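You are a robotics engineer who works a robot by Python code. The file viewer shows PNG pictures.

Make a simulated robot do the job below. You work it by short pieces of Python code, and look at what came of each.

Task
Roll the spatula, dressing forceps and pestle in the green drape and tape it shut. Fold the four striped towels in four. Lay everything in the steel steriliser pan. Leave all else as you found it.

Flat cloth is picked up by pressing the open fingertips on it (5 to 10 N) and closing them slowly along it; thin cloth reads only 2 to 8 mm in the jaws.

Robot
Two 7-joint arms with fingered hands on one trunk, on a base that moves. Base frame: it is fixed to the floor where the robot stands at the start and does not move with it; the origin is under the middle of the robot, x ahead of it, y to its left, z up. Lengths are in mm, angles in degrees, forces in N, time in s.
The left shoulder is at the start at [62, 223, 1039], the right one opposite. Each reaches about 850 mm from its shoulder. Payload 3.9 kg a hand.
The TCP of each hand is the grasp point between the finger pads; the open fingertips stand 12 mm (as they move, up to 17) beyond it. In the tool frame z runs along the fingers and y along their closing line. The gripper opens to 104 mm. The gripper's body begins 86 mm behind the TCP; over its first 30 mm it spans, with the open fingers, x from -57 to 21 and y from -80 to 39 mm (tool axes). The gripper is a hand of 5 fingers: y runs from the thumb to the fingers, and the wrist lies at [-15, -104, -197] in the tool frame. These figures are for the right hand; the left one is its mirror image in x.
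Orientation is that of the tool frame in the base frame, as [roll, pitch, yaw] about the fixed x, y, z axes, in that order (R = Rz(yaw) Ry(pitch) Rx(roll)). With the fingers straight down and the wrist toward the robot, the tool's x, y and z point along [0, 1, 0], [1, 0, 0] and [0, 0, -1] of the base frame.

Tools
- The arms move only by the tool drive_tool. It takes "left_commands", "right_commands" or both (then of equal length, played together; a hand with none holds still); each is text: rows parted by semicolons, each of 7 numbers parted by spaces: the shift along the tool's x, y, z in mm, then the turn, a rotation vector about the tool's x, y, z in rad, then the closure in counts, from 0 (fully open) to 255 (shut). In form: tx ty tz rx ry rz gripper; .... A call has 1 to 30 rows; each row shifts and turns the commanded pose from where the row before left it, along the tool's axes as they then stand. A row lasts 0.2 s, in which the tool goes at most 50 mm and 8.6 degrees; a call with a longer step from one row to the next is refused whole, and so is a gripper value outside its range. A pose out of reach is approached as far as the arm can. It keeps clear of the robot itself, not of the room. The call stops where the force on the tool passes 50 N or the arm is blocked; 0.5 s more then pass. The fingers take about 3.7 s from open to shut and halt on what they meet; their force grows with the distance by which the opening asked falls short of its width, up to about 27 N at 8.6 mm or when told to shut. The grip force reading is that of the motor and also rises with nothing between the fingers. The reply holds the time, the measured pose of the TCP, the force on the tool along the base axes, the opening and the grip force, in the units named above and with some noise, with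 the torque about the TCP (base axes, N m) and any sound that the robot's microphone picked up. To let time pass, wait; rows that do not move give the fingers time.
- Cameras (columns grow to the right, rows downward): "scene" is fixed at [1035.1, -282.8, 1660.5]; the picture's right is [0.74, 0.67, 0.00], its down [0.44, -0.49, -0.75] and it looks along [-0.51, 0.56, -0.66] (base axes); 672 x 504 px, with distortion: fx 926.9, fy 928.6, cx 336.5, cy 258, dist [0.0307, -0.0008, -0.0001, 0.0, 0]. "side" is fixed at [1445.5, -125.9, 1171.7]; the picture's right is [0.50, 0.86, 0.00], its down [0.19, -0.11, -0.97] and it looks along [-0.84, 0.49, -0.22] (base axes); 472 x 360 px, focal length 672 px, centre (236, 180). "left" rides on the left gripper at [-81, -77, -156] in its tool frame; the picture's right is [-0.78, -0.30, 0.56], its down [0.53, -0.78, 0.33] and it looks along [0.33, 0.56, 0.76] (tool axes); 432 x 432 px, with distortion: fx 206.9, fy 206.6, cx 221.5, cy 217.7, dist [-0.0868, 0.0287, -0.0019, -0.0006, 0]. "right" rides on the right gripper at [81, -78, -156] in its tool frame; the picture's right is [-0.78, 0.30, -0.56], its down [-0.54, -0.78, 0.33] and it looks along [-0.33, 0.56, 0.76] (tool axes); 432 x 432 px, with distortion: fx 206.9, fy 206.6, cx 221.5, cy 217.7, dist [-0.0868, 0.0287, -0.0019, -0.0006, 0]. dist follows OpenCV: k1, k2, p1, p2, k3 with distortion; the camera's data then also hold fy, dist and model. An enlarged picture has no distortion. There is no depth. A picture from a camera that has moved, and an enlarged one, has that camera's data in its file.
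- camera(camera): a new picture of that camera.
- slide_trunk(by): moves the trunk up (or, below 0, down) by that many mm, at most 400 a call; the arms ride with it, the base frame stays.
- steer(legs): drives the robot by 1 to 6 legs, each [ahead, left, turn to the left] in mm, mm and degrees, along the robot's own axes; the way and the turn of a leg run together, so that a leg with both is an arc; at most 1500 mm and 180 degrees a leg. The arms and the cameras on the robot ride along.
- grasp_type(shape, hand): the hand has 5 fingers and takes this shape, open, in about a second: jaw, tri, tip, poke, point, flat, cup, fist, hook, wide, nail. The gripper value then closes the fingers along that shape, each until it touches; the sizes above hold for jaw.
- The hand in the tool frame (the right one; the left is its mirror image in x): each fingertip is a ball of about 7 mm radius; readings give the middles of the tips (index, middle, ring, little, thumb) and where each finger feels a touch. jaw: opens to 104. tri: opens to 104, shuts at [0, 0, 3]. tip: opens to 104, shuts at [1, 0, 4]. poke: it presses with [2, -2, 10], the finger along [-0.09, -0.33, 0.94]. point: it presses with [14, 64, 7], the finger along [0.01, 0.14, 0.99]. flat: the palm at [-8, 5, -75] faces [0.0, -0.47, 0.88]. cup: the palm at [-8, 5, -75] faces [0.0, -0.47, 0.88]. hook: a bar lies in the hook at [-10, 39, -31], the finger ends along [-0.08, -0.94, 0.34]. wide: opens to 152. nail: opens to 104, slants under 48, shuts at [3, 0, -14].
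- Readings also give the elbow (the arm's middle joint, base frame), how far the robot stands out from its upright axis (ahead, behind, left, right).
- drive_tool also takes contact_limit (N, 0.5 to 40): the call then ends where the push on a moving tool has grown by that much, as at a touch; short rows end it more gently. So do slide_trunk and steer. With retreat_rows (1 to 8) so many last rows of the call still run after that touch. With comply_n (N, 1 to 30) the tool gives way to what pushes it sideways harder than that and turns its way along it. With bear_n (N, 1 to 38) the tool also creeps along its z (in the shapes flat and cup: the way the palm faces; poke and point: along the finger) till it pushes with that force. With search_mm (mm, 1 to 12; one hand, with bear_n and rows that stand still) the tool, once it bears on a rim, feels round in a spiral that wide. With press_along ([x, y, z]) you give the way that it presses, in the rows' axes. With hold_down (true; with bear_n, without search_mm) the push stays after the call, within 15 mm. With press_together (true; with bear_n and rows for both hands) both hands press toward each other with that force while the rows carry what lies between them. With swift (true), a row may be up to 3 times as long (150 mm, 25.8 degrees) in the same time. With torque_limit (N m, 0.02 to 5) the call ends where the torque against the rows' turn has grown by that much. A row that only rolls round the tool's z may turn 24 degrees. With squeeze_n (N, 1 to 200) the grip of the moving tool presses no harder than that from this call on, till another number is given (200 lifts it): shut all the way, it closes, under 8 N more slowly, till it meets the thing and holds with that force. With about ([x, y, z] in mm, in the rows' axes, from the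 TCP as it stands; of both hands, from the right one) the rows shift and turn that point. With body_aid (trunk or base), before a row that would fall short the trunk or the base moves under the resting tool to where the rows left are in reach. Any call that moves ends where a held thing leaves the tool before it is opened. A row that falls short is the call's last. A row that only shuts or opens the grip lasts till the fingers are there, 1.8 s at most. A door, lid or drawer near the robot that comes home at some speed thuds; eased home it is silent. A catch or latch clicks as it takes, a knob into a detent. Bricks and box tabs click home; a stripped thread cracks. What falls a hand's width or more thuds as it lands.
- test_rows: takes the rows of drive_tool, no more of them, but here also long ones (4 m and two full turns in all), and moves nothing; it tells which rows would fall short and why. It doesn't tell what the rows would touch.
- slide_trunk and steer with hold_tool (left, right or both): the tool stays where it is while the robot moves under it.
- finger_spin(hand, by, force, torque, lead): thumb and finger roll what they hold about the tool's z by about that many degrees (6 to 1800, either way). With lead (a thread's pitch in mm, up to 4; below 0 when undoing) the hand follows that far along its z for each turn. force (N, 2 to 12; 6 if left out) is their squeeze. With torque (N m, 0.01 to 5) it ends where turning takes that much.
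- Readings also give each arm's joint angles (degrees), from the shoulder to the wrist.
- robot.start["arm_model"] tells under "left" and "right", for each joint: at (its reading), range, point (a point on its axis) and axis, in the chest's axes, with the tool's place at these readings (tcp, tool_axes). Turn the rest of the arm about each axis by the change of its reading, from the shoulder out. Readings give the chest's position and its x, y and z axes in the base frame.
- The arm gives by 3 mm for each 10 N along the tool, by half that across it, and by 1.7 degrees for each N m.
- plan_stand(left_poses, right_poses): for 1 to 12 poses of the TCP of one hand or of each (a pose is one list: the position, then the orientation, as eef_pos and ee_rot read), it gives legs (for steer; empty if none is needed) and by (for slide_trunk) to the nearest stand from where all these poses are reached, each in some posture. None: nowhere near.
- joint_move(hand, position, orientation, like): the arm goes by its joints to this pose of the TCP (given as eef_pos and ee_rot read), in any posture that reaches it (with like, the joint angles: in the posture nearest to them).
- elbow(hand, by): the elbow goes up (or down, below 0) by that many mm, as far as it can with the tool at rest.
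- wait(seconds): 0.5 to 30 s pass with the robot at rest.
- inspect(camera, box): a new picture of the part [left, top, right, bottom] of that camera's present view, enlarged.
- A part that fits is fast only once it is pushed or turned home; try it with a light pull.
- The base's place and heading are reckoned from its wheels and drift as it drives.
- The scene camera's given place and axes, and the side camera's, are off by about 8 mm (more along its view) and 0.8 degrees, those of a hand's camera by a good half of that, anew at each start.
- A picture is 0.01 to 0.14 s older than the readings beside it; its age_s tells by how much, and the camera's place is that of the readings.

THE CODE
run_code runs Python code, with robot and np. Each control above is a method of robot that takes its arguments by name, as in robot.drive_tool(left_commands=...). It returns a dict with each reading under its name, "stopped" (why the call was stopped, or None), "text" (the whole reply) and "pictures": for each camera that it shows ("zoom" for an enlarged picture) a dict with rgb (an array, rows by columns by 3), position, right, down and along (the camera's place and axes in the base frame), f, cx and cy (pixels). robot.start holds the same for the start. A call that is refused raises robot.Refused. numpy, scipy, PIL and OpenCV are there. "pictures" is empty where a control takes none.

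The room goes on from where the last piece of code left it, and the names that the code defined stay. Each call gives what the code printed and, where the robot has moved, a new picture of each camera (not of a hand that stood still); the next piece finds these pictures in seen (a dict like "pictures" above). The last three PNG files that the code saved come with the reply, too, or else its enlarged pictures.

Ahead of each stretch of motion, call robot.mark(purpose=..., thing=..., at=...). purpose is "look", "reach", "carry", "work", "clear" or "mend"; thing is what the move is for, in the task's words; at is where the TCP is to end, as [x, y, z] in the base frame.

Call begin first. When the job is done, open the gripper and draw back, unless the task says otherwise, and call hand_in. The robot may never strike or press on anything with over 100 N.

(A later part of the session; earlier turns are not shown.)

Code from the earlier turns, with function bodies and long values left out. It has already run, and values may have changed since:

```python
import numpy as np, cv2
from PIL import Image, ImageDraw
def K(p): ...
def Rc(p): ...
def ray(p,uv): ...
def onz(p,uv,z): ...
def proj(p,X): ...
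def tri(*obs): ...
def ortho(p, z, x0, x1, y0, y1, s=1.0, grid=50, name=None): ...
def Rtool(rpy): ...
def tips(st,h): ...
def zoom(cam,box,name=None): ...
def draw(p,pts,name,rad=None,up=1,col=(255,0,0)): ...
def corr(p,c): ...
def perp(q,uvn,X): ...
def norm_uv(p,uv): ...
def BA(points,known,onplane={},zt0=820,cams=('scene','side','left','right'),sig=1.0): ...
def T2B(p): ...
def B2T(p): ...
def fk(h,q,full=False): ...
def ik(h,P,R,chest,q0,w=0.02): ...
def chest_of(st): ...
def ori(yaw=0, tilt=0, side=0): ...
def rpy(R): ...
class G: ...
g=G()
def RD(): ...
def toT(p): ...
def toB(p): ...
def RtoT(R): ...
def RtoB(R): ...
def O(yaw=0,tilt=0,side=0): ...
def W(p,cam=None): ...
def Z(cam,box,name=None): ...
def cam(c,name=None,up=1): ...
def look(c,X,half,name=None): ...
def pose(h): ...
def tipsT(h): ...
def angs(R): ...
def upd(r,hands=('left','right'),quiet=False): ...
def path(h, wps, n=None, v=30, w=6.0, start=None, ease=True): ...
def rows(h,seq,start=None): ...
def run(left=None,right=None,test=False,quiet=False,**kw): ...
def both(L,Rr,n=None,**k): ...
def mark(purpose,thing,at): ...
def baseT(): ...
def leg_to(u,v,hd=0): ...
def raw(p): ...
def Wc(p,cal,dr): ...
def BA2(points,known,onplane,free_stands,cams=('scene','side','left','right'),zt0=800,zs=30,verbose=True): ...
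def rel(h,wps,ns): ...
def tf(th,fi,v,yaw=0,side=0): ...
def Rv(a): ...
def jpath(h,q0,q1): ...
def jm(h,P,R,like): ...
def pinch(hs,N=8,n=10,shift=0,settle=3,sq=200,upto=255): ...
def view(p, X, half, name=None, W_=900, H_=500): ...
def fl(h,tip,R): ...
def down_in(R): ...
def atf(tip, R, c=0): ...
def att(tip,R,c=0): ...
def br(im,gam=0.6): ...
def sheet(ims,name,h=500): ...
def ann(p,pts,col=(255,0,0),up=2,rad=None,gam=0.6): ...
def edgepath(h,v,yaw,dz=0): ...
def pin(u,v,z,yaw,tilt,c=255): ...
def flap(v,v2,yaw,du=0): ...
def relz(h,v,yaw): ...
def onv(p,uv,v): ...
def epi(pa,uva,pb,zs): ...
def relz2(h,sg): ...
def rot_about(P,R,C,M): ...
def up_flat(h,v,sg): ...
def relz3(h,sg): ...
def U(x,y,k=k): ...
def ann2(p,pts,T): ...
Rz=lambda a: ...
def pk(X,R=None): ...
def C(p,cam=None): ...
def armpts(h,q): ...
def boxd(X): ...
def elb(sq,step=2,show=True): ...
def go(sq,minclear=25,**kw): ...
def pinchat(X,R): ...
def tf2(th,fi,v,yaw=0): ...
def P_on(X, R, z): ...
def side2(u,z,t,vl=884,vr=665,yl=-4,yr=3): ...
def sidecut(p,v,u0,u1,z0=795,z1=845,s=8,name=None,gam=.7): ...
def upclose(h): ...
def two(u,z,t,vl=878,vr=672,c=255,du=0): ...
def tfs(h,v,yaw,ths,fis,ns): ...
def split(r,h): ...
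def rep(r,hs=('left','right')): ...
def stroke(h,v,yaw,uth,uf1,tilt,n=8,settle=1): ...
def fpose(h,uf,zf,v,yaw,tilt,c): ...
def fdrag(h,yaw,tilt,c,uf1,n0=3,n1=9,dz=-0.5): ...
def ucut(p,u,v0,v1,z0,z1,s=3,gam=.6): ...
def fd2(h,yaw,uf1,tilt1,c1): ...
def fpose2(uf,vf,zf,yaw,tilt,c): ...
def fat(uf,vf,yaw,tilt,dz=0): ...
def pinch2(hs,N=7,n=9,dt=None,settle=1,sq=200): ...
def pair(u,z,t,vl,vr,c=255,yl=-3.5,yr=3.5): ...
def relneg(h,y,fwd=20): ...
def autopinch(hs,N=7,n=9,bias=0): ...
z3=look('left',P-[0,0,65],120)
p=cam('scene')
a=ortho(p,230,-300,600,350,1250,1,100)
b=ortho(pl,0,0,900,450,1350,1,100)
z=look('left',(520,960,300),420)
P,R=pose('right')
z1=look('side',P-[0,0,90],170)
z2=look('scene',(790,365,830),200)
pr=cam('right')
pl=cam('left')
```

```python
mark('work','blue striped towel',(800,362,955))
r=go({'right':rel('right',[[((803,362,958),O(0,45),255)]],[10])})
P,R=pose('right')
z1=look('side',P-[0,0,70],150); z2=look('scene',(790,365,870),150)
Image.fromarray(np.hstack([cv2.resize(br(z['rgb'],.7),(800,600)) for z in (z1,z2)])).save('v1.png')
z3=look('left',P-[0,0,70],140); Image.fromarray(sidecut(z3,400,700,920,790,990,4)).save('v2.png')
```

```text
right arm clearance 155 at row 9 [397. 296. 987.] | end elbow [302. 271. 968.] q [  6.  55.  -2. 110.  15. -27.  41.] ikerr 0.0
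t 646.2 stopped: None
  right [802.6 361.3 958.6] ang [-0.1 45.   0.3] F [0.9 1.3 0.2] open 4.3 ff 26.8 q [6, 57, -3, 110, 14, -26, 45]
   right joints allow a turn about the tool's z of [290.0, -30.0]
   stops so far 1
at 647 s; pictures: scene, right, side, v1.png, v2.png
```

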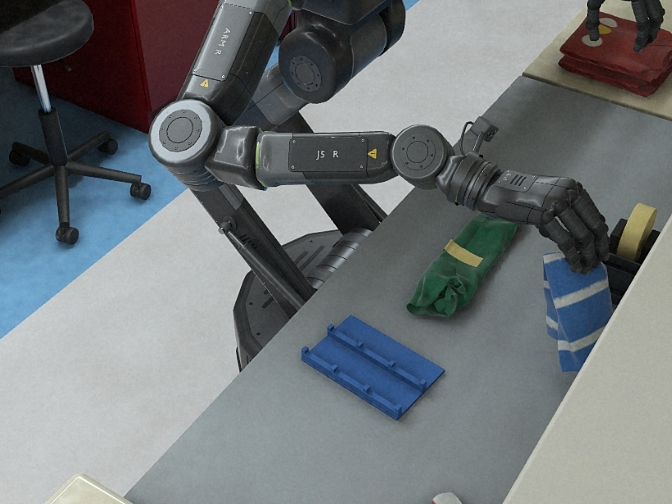

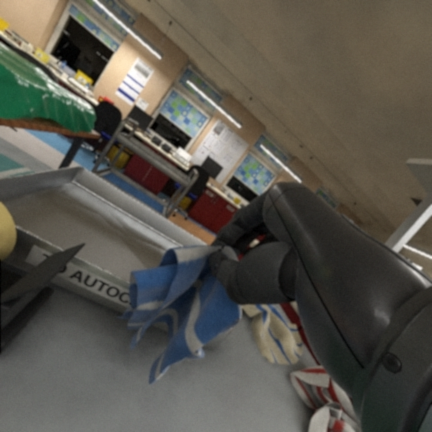

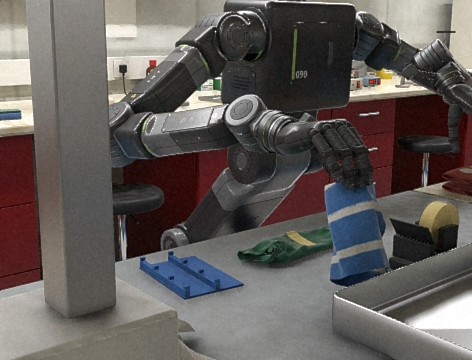

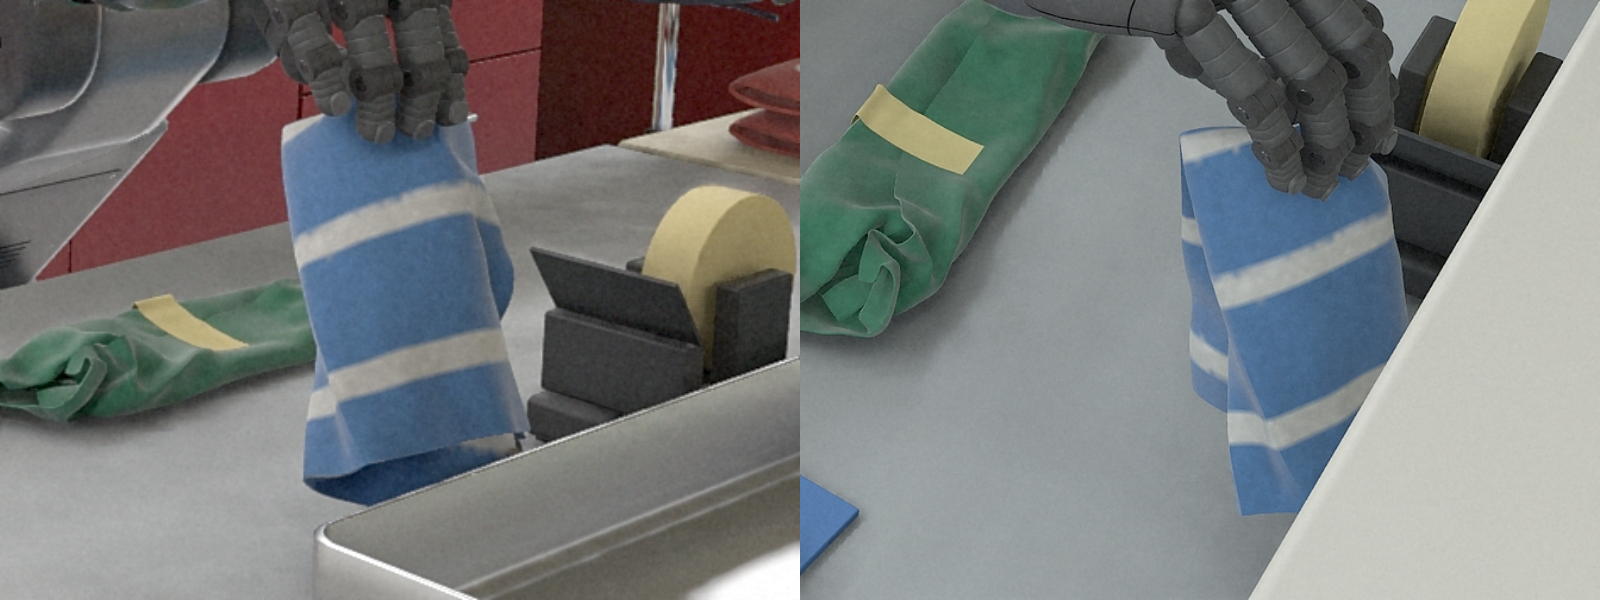

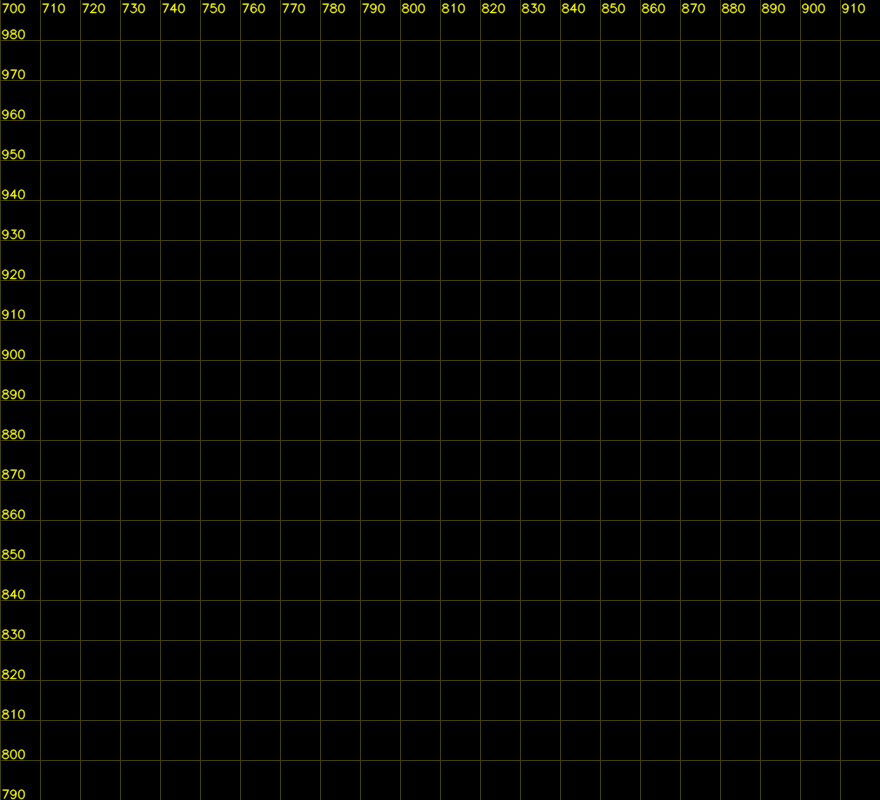

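```python
mark('work','blue striped towel',(706,362,829))
r=go({'right':rel('right',[[((792,362,930),O(0,45),255),((762,362,882),O(0,43),255),((730,362,846),O(0,39),255),((706,362,829),O(0,35),255)]],[14])})
z1=look('side',(770,365,815),120); z2=look('scene',(770,365,810),120)
Image.fromarray(np.hstack([cv2.resize(br(z['rgb'],.7),(800,600)) for z in (z1,z2)])).save('v1.png')
```

```text
right arm clearance 77 at row 10 [423. 357. 913.] | end elbow [213. 387. 870.] q [-12.  27.  20. 114.  41. -33. -10.] ikerr 0.0
t 650.2 stopped: None
  right [705.4 361.9 829.4] ang [ 0.1 35.3 -0.1] F [1.3 1.1 0.5] open 4.3 ff 26.9 q [-20, 51, 6, 114, 6, -21, 46]
   right joints allow a turn about the tool's z of [310.0, -270.0]
   stops so far 1
at 650 s; pictures: scene, right, side, v1.png
```

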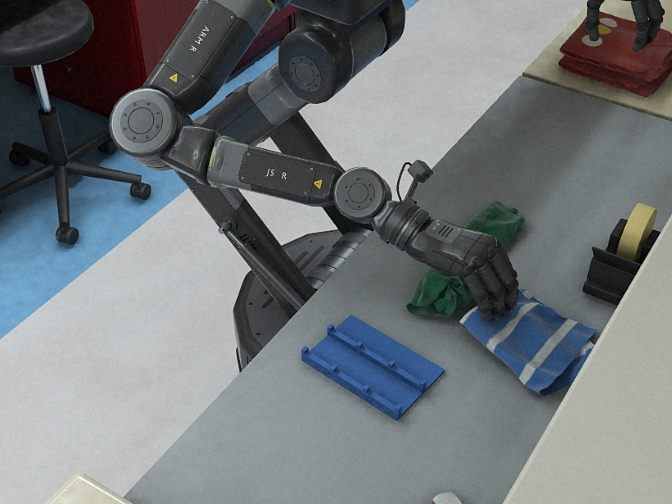

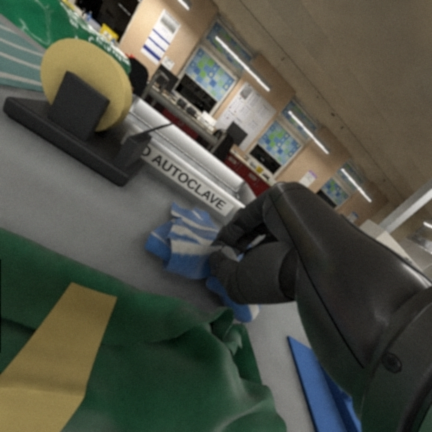

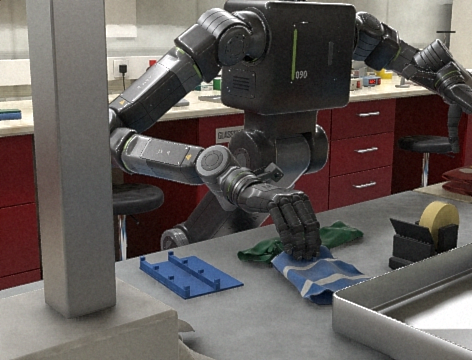

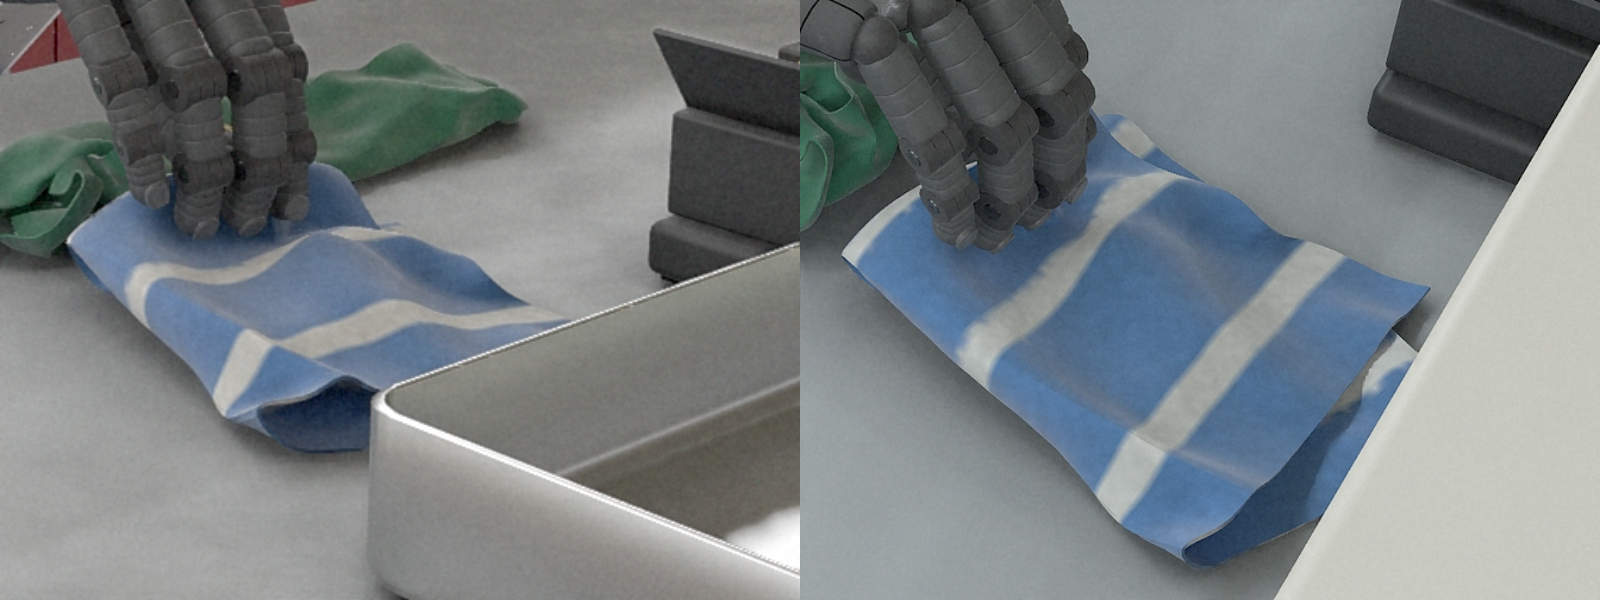

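```python
mark('clear','blue striped towel',(760,400,960))
P,R=pose('right')
s=rel('right',[(P+[-2,0,1],R,220),(P+[-9,0,5],O(0,29),188),(P+[-13,0,26],O(0,20),172),[(P+[-5,0,75],O(0,10),160),((770,385,965),O(0,-2),142)]],[3,3,3,10])
r=go({'right':s})
z2=look('scene',(770,365,810),120); z3=look('right',(770,365,810),130)
Image.fromarray(np.hstack([cv2.resize(br(z2['rgb'],.7),(800,600)),cv2.resize(br(z3['rgb'],.7),(600,600))])).save('v1.png')
Image.fromarray(np.hstack([br(ortho(z,808,660,890,260,480,3,20),.7) for z in (z2,z3)])).save('v2.png')
```

```text
right arm clearance 80 at row 0 [506. 347. 930.] | end elbow [ 402.  240. 1126.] q [ 78.  69. -69. 100.  68. -67.  32.] ikerr 0.0
t 655.6 stopped: None
  right [771.3 384.3 964.9] ang [-0.1 -2.2 -0. ] F [ 0.7 -0.1  0.1] open 45.2 ff 0.2 q [49, 57, -26, 100, 56, -84, 22]
   right joints allow a turn about the tool's z of [160.0, -110.0]
   stops so far 1
at 656 s; pictures: scene, right, side, v1.png, v2.png
```

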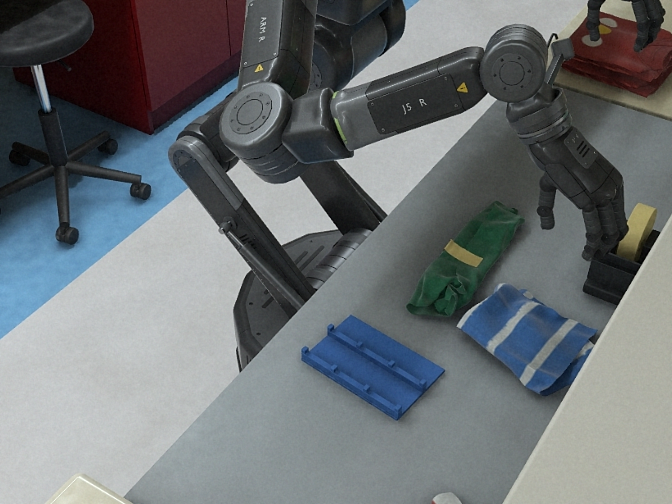

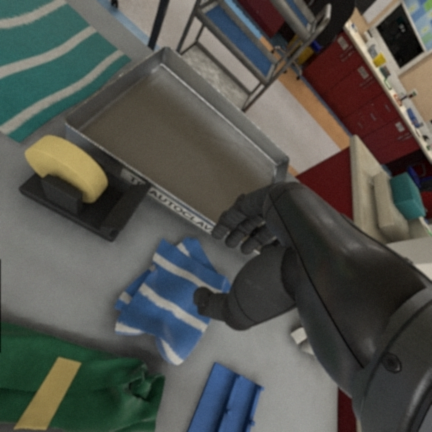

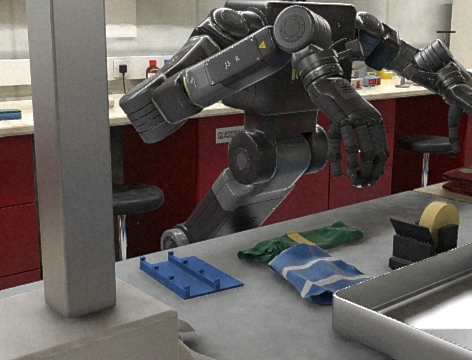

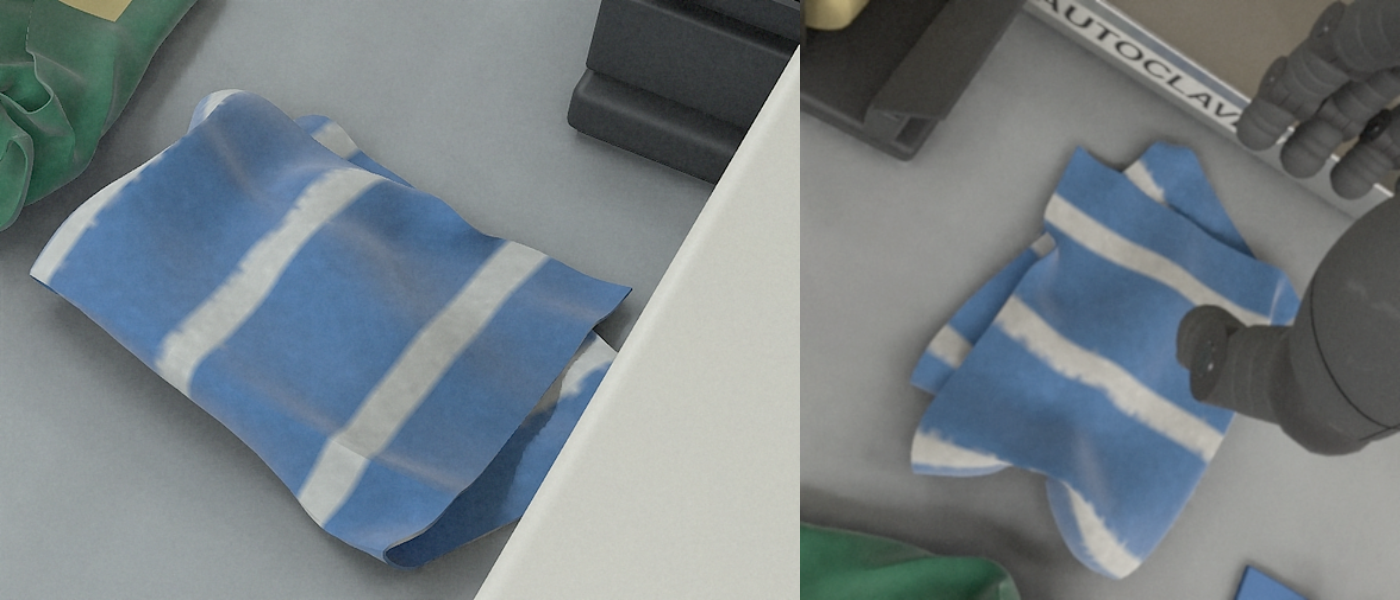

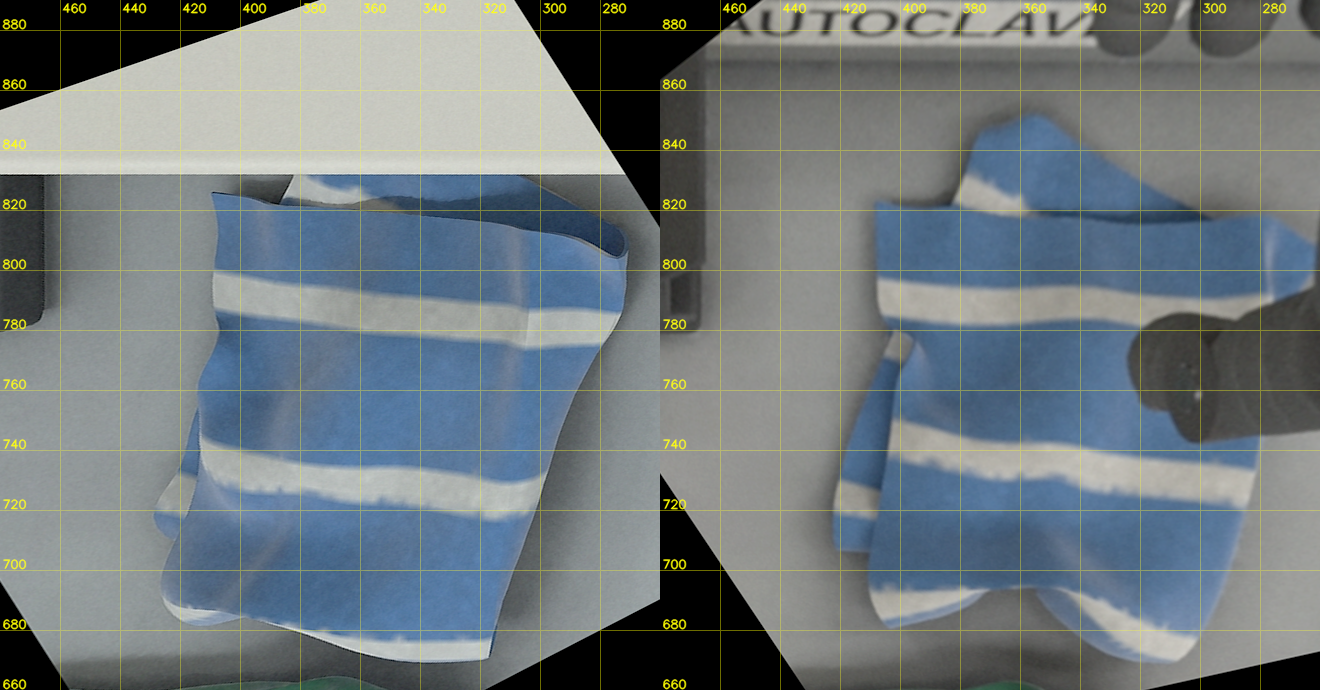

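```python
mark('reach','teal striped towel',(983,778,865))
RL=O(-4,0.5); RR=O(3,0.0)
L=rel('left',[[((800,905,930),O(-6,4),125),((980,884,868),RL,142)]],[17])
Rr=rel('right',[[((830,520,990),O(2,0),142),((925,660,960),O(3,0),142),((984,674,880),RR,142)]],[17])
r=go({'left':L,'right':Rr})
pl=cam('left'); pr=cam('right')
Image.fromarray(np.hstack([br(ortho(p,801,800,1170,580,950,2.4,20),.7) for p in (pl,pr)])).save('v1.png')
```

```text
left arm clearance 209 at row 14 [ 583. 1049. 1075.] | end elbow [ 590. 1008. 1082.] q [ 79.   7. -69.  33.  52. -53.  24.] ikerr 0.0
right arm clearance 227 at row 16 [ 880.  654. 1077.] | end elbow [ 594.  557. 1098.] q [ 82.   0. -70.  24.  53. -53.  24.] ikerr 0.1
t 660.2 stopped: None
  left [980.9 885.1 867.6] ang [-3.9  0.7 -0.2] F [-0.3 -0.2  0.6] open 46.3 ff 0.1 q [75, 6, -54, 35, 39, -57, 22]
  right [984.  675.2 879.9] ang [ 2.9 -0.  -0.1] F [ 0.4 -0.2 -0.1] open 45.2 ff 0.0 q [76, -1, -46, 28, 31, -58, 21]
   left joints allow a turn about the tool's z of [20.0, -30.0]
   right joints allow a turn about the tool's z of [20.0, -20.0]
   stops so far 1
at 660 s; pictures: scene, right, left, side, v1.png
```

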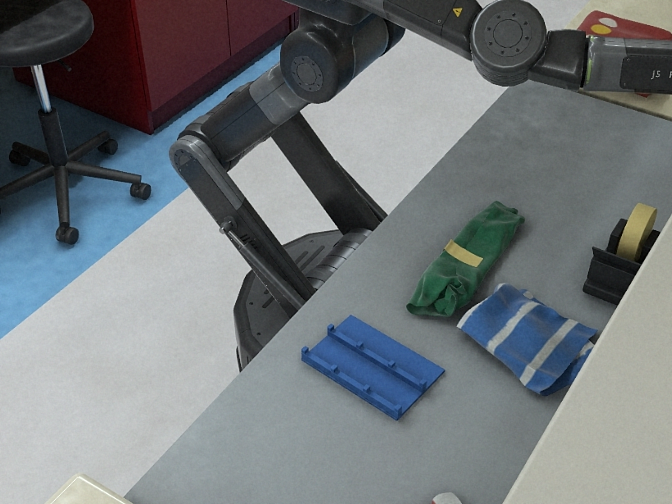

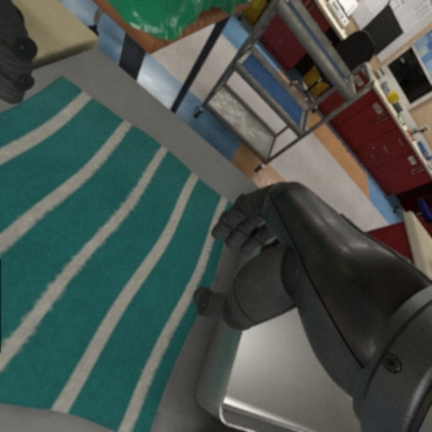

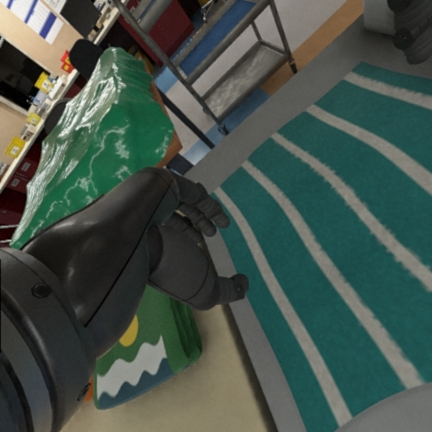

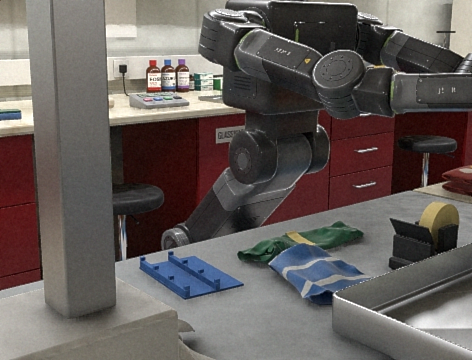

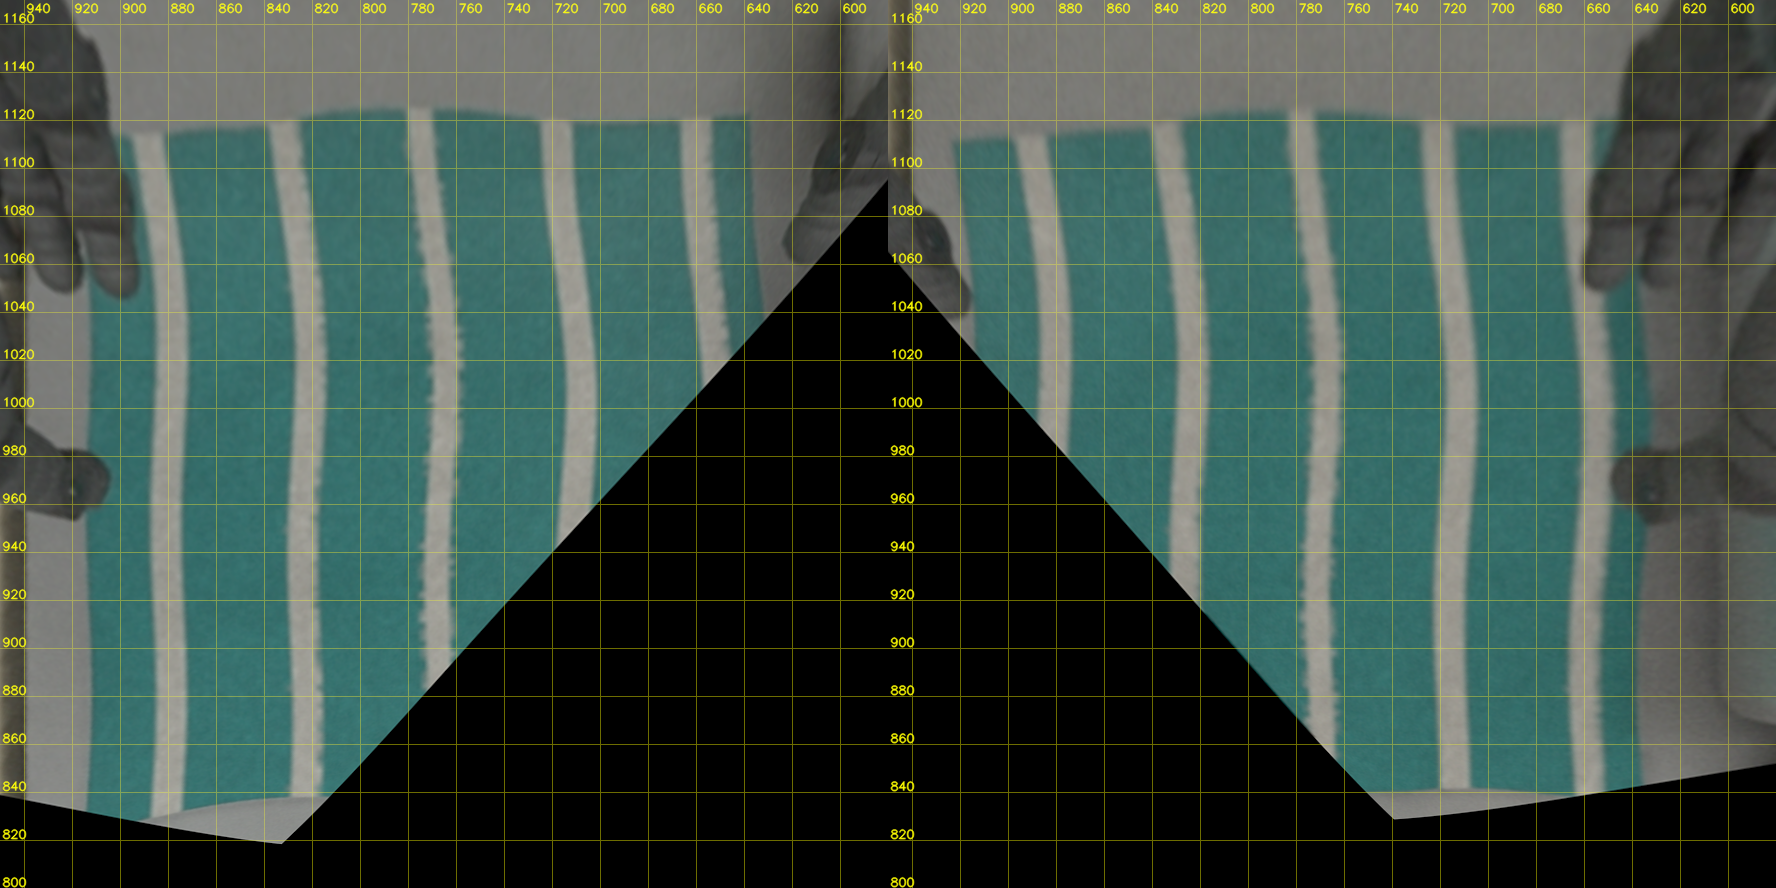

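```python
mark('work','teal striped towel',(976,778,813))
RL=O(-1.5,0.6); RR=O(5,0.0)
L=rel('left',[[((972,885,835),RL,142),((972,885,816),RL,142)]],[7])
Rr=rel('right',[[((980,673,835),RR,142),((980,673,816),RR,142)]],[7])
r=go({'left':L,'right':Rr},quiet=True)
if r:
    print(r['stopped'],pose('left')[0],pose('right')[0],r['left_wrist_force'],r['right_wrist_force'])
    r=autopinch(('left','right'),7)
    pl=cam('left'); pr=cam('right')
    Image.fromarray(np.hstack([br(ortho(p,801,800,1170,580,950,2.4,20),.7) for p in (pl,pr)])).save('v1.png')
```

```text
left arm clearance 162 at row 6 [ 866.  903. 1012.] | end elbow [ 585. 1009. 1054.] q [ 74.   7. -69.  33.  46. -50.  30.] ikerr 0.0
right arm clearance 163 at row 6 [ 877.  649. 1013.] | end elbow [ 589.  573. 1071.] q [ 77.  -2. -68.  17.  53. -45.  19.] ikerr 0.2
None [971.  885.9 815.6] [980.2 672.6 815.9] [-0.5, -0.2, 0.7] [0.8, 0.2, -0.2]
left [[1001.1, 878.0, 808.7], [1001.7, 895.0, 808.6], [1002.6, 910.8, 813.0], [940.6, 886.0, 809.5]] Nt,Nf [3.8 1. ] [0.02, 0.09, 0.02] [-0.2, 0.0, 6.7] c 142
right [[1008.9, 681.2, 808.8], [1009.7, 664.8, 809.8], [1011.7, 647.2, 812.8], [949.4, 669.8, 811.2]] Nt,Nf [ 6.7 -1.2] [-0.06, 0.23, 0.03] [0.9, -0.3, 8.2] c 142
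dt {'left': -0.2517314864144912, 'right': -0.7102424080980286}
t 665.4 stopped: stopped in row 5 (right hand): the held thing left the tool; the commanded pose is now the measured one
  left [973.  885.6 811.3] ang [-1.6  0.5  0. ] F [-0.1 -0.5  0.5] open 22.5 ff 7.7 q [71, 4, -55, 31, 36, -52, 25]
  right [981.3 674.8 814.1] ang [ 5.2 -0.1  0.1] F [-0.5 -0.3  4.5] open 32.8 ff 0.0 q [77, -7, -44, 9, 34, -44, 11]
   left_mean force [0.05, -0.04, 6.42]
   right_mean force [1.33, 0.04, 5.13]
   right hand out of reach, approached as far as the arm can row 4 (row 4: the arm is stretched; short by 0.0 mm and 0.0 degrees)
   left joints allow a turn about the tool's z of [20.0, -20.0]
   right joints allow a turn about the tool's z of [10.0, 0.0]
   stops so far 1
   stopped in row 5 (right hand) the held thing left the tool; the commanded pose is now the measured one
t 666.9 stopped: stopped in row 1 (left hand): the held thing left the tool; the commanded pose is now the measured one
  left [974.7 884.2 812.8] ang [-1.7  0.9 -0.2] F [ 0.6 -0.2  3.9] open 0.0 ff 0.0 q [71, 4, -55, 31, 35, -51, 25]
  right [981.6 674.6 814. ] ang [ 5.2 -0.1  0.2] F [0.7 0.1 3.3] open 0.0 ff 0.0 q [77, -7, -44, 8, 34, -44, 11]
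   left joints allow a turn about the tool's z of [20.0, -20.0]
   right joints allow a turn about the tool's z of [10.0, 0.0]
   stops so far 1
   stopped in row 1 (left hand) the held thing left the tool; the commanded pose is now the measured one
[[[-5.4, 7.4, 4.1], [10.4, 5.4, 4.1], [26.6, 0.6, 1.4], [42.8, 3.3, -11.8], [1.0, -5.9, 1.9]], [[6.4, 5.5, 5.5], [-11.4, 5.9, 4.0], [-28.6, 6.7, -0.3], [-43.5, 6.7, -11.3], [0.1, -12.1, 3.0]]]
at 667 s; pictures: scene, right, left, side, v1.png
```

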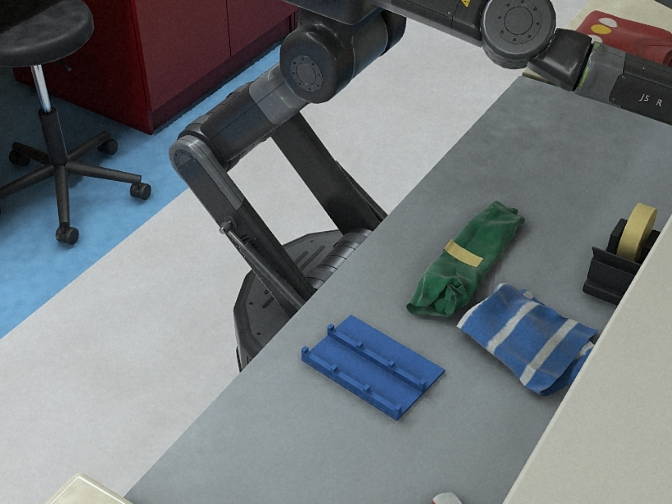

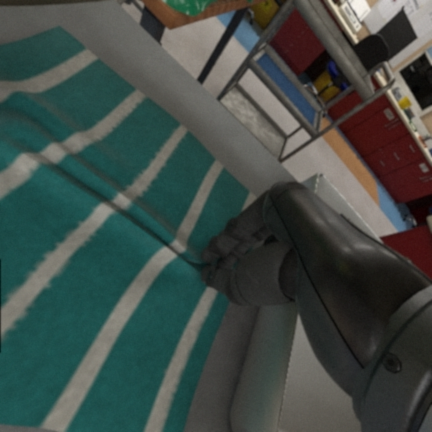

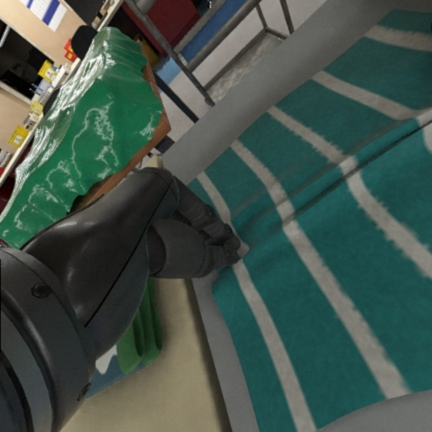

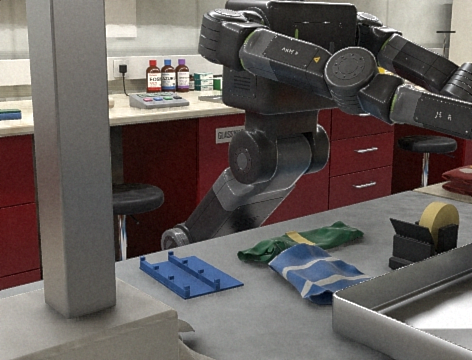

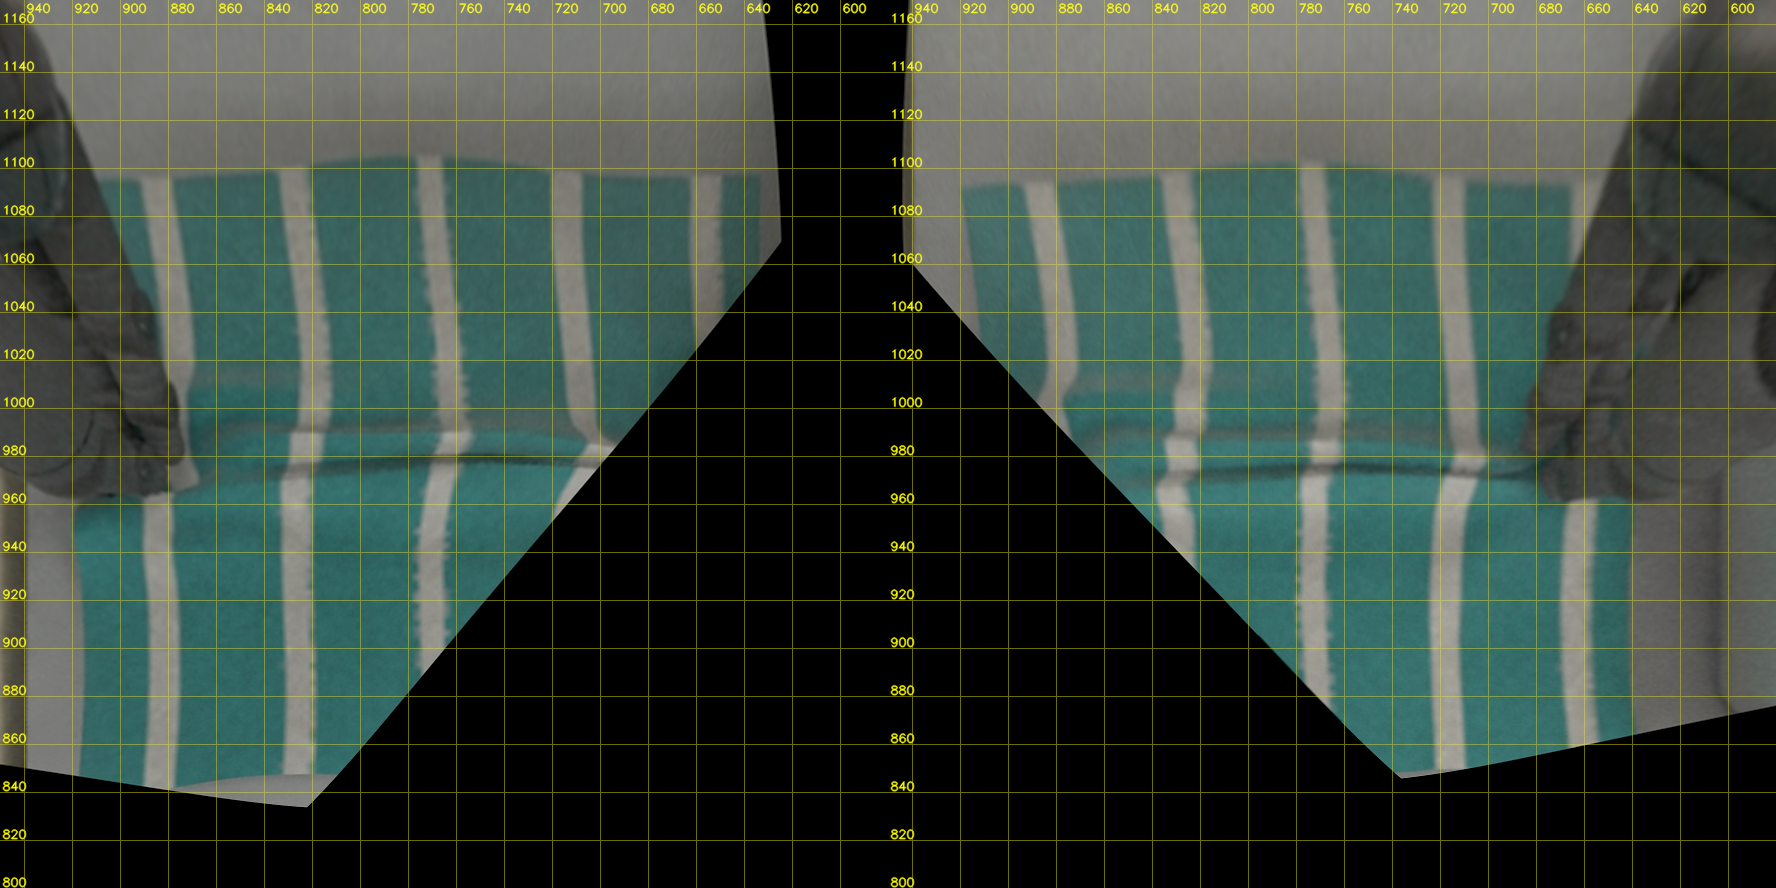

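```python
r=run(**{h:[(*pose(h),255)]*5 for h in ('left','right')},bear_n=5,squeeze_n=200)
print([g.st[h+'_fingertips'] for h in ('left','right')])
z1=look('left',pose('left')[0],40); z2=look('right',pose('right')[0],40); z3=look('right',pose('left')[0],50)
Image.fromarray(np.hstack([cv2.resize(br(z['rgb'],.6),(600,600)) for z in (z1,z2,z3)])).save('v1.png')
```

```text
t 669.0 stopped: None
  left [974.  884.9 813. ] ang [-1.7  0.9  0. ] F [0.6 0.6 5.8] open 0.0 ff 26.8 q [71, 4, -55, 31, 35, -51, 25]
  right [981.5 675.6 815.5] ang [5.2 0.1 0.2] F [ 0.7 -0.5  5.1] open 0.0 ff 27.1 q [77, -7, -44, 8, 34, -44, 11]
   left_mean force [0.27, 0.45, 4.68]
   right_mean force [0.83, -0.23, 4.67]
   left joints allow a turn about the tool's z of [20.0, -20.0]
   right joints allow a turn about the tool's z of [10.0, 0.0]
   stops so far 1
[[[-8.5, 4.0, 5.1], [8.5, 1.4, 4.1], [26.6, 0.6, 1.4], [43.3, 0.7, -11.8], [-0.3, 0.6, 2.8]], [[5.9, 2.6, 4.7], [-9.1, 3.3, 4.2], [-28.1, -0.8, 0.5], [-42.0, 0.9, -13.1], [-1.6, -8.4, 2.6]]]
at 669 s; pictures: scene, side, v1.png
```

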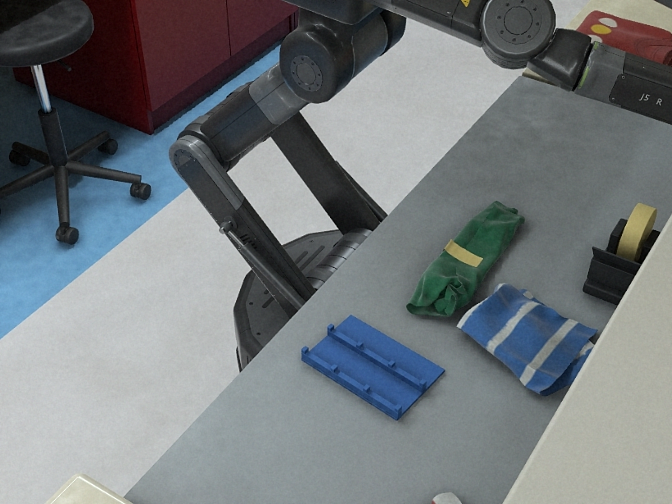

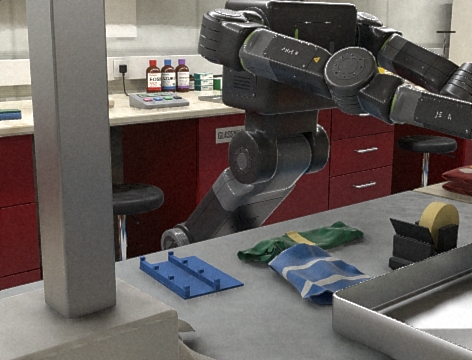

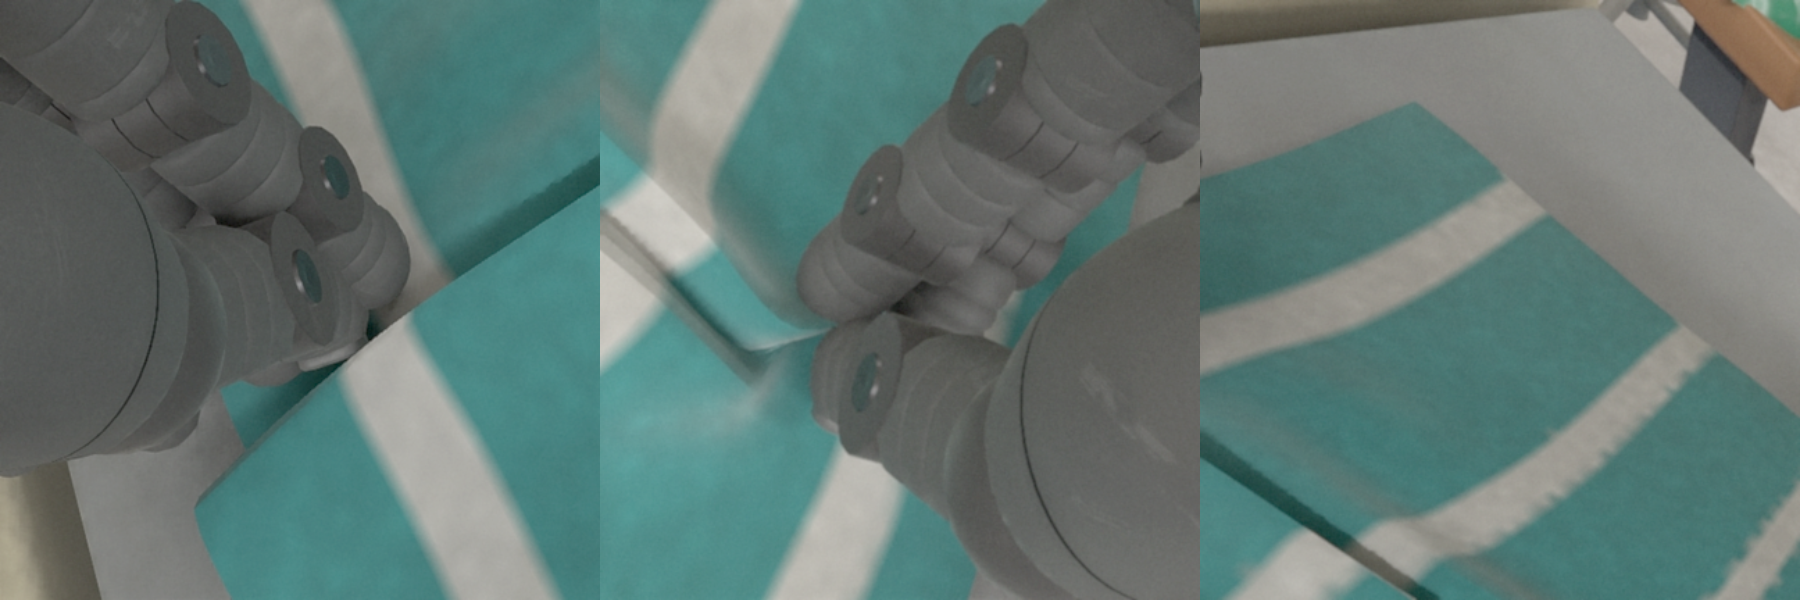

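```python
mark('mend','teal striped towel',(770,778,835))
Pl,Rl=pose('left'); Pr,Rq=pose('right')
r=go({'left':rel('left',[[(Pl+[-205,-6,0],Rl,255)]],[12]),'right':rel('right',[[(Pr+[-210,-6,0],Rq,255)]],[12])})
Pl,Rl=pose('left'); Pr,Rq=pose('right'); RL=O(-3.5,0.4); RR=O(3.5,-0.5)
r=go({'left':rel('left',[(Pl+[0,0,5],Rl,235),[(Pl+[0,0,35],RL,135)]],[2,7]),'right':rel('right',[(Pr+[0,0,5],Rq,235),[(Pr+[0,0,35],RR,135)]],[2,7])},quiet=True)
pl=cam('left'); pr=cam('right')
Image.fromarray(np.hstack([br(ortho(p,801,590,960,580,950,2.4,20),.7) for p in (pl,pr)])).save('v1.png')
Image.fromarray(br(ortho(look('scene',(740,770,805),230),801,590,960,580,950,2.4,20),.7)).save('v2.png')
print(pose('left')[0],pose('right')[0])
```

```text
left arm clearance 153 at row 6 [ 538. 1122. 1019.] | end elbow [ 515. 1162. 1021.] q [ 63.  36. -78. 102.  30. -73.  68.] ikerr 0.0
right arm clearance 155 at row 8 [ 536.  398. 1021.] | end elbow [ 524.  378. 1022.] q [ 64.  33. -78. 101.  33. -72.  65.] ikerr 0.1
t 671.9 stopped: None
  left [768.4 878.5 813.3] ang [-1.5  1.1  0. ] F [ 1.3 -0.3  6. ] open 0.0 ff 27.2 q [47, 30, -57, 103, 22, -80, 54]
  right [770.5 668.8 815.5] ang [5.2 0.2 0.2] F [1.8 0.  4.8] open 0.0 ff 26.7 q [44, 25, -50, 101, 21, -82, 45]
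   left joints allow a turn about the tool's z of [200.0, -60.0]
   right joints allow a turn about the tool's z of [60.0, -160.0]
   stops so far 1
left arm clearance 150 at row 0 [ 512. 1160. 1016.] | end elbow [ 524. 1169. 1053.] q [ 70.  37. -81. 105.  37. -73.  68.] ikerr 0.0
right arm clearance 148 at row 0 [ 519.  379. 1014.] | end elbow [ 537.  375. 1059.] q [ 73.  34. -83. 103.  39. -74.  69.] ikerr 0.0
[769.4 879.  844.7] [770.  669.  847.6]
at 675 s; pictures: scene, right, left, side, v1.png, v2.png
```

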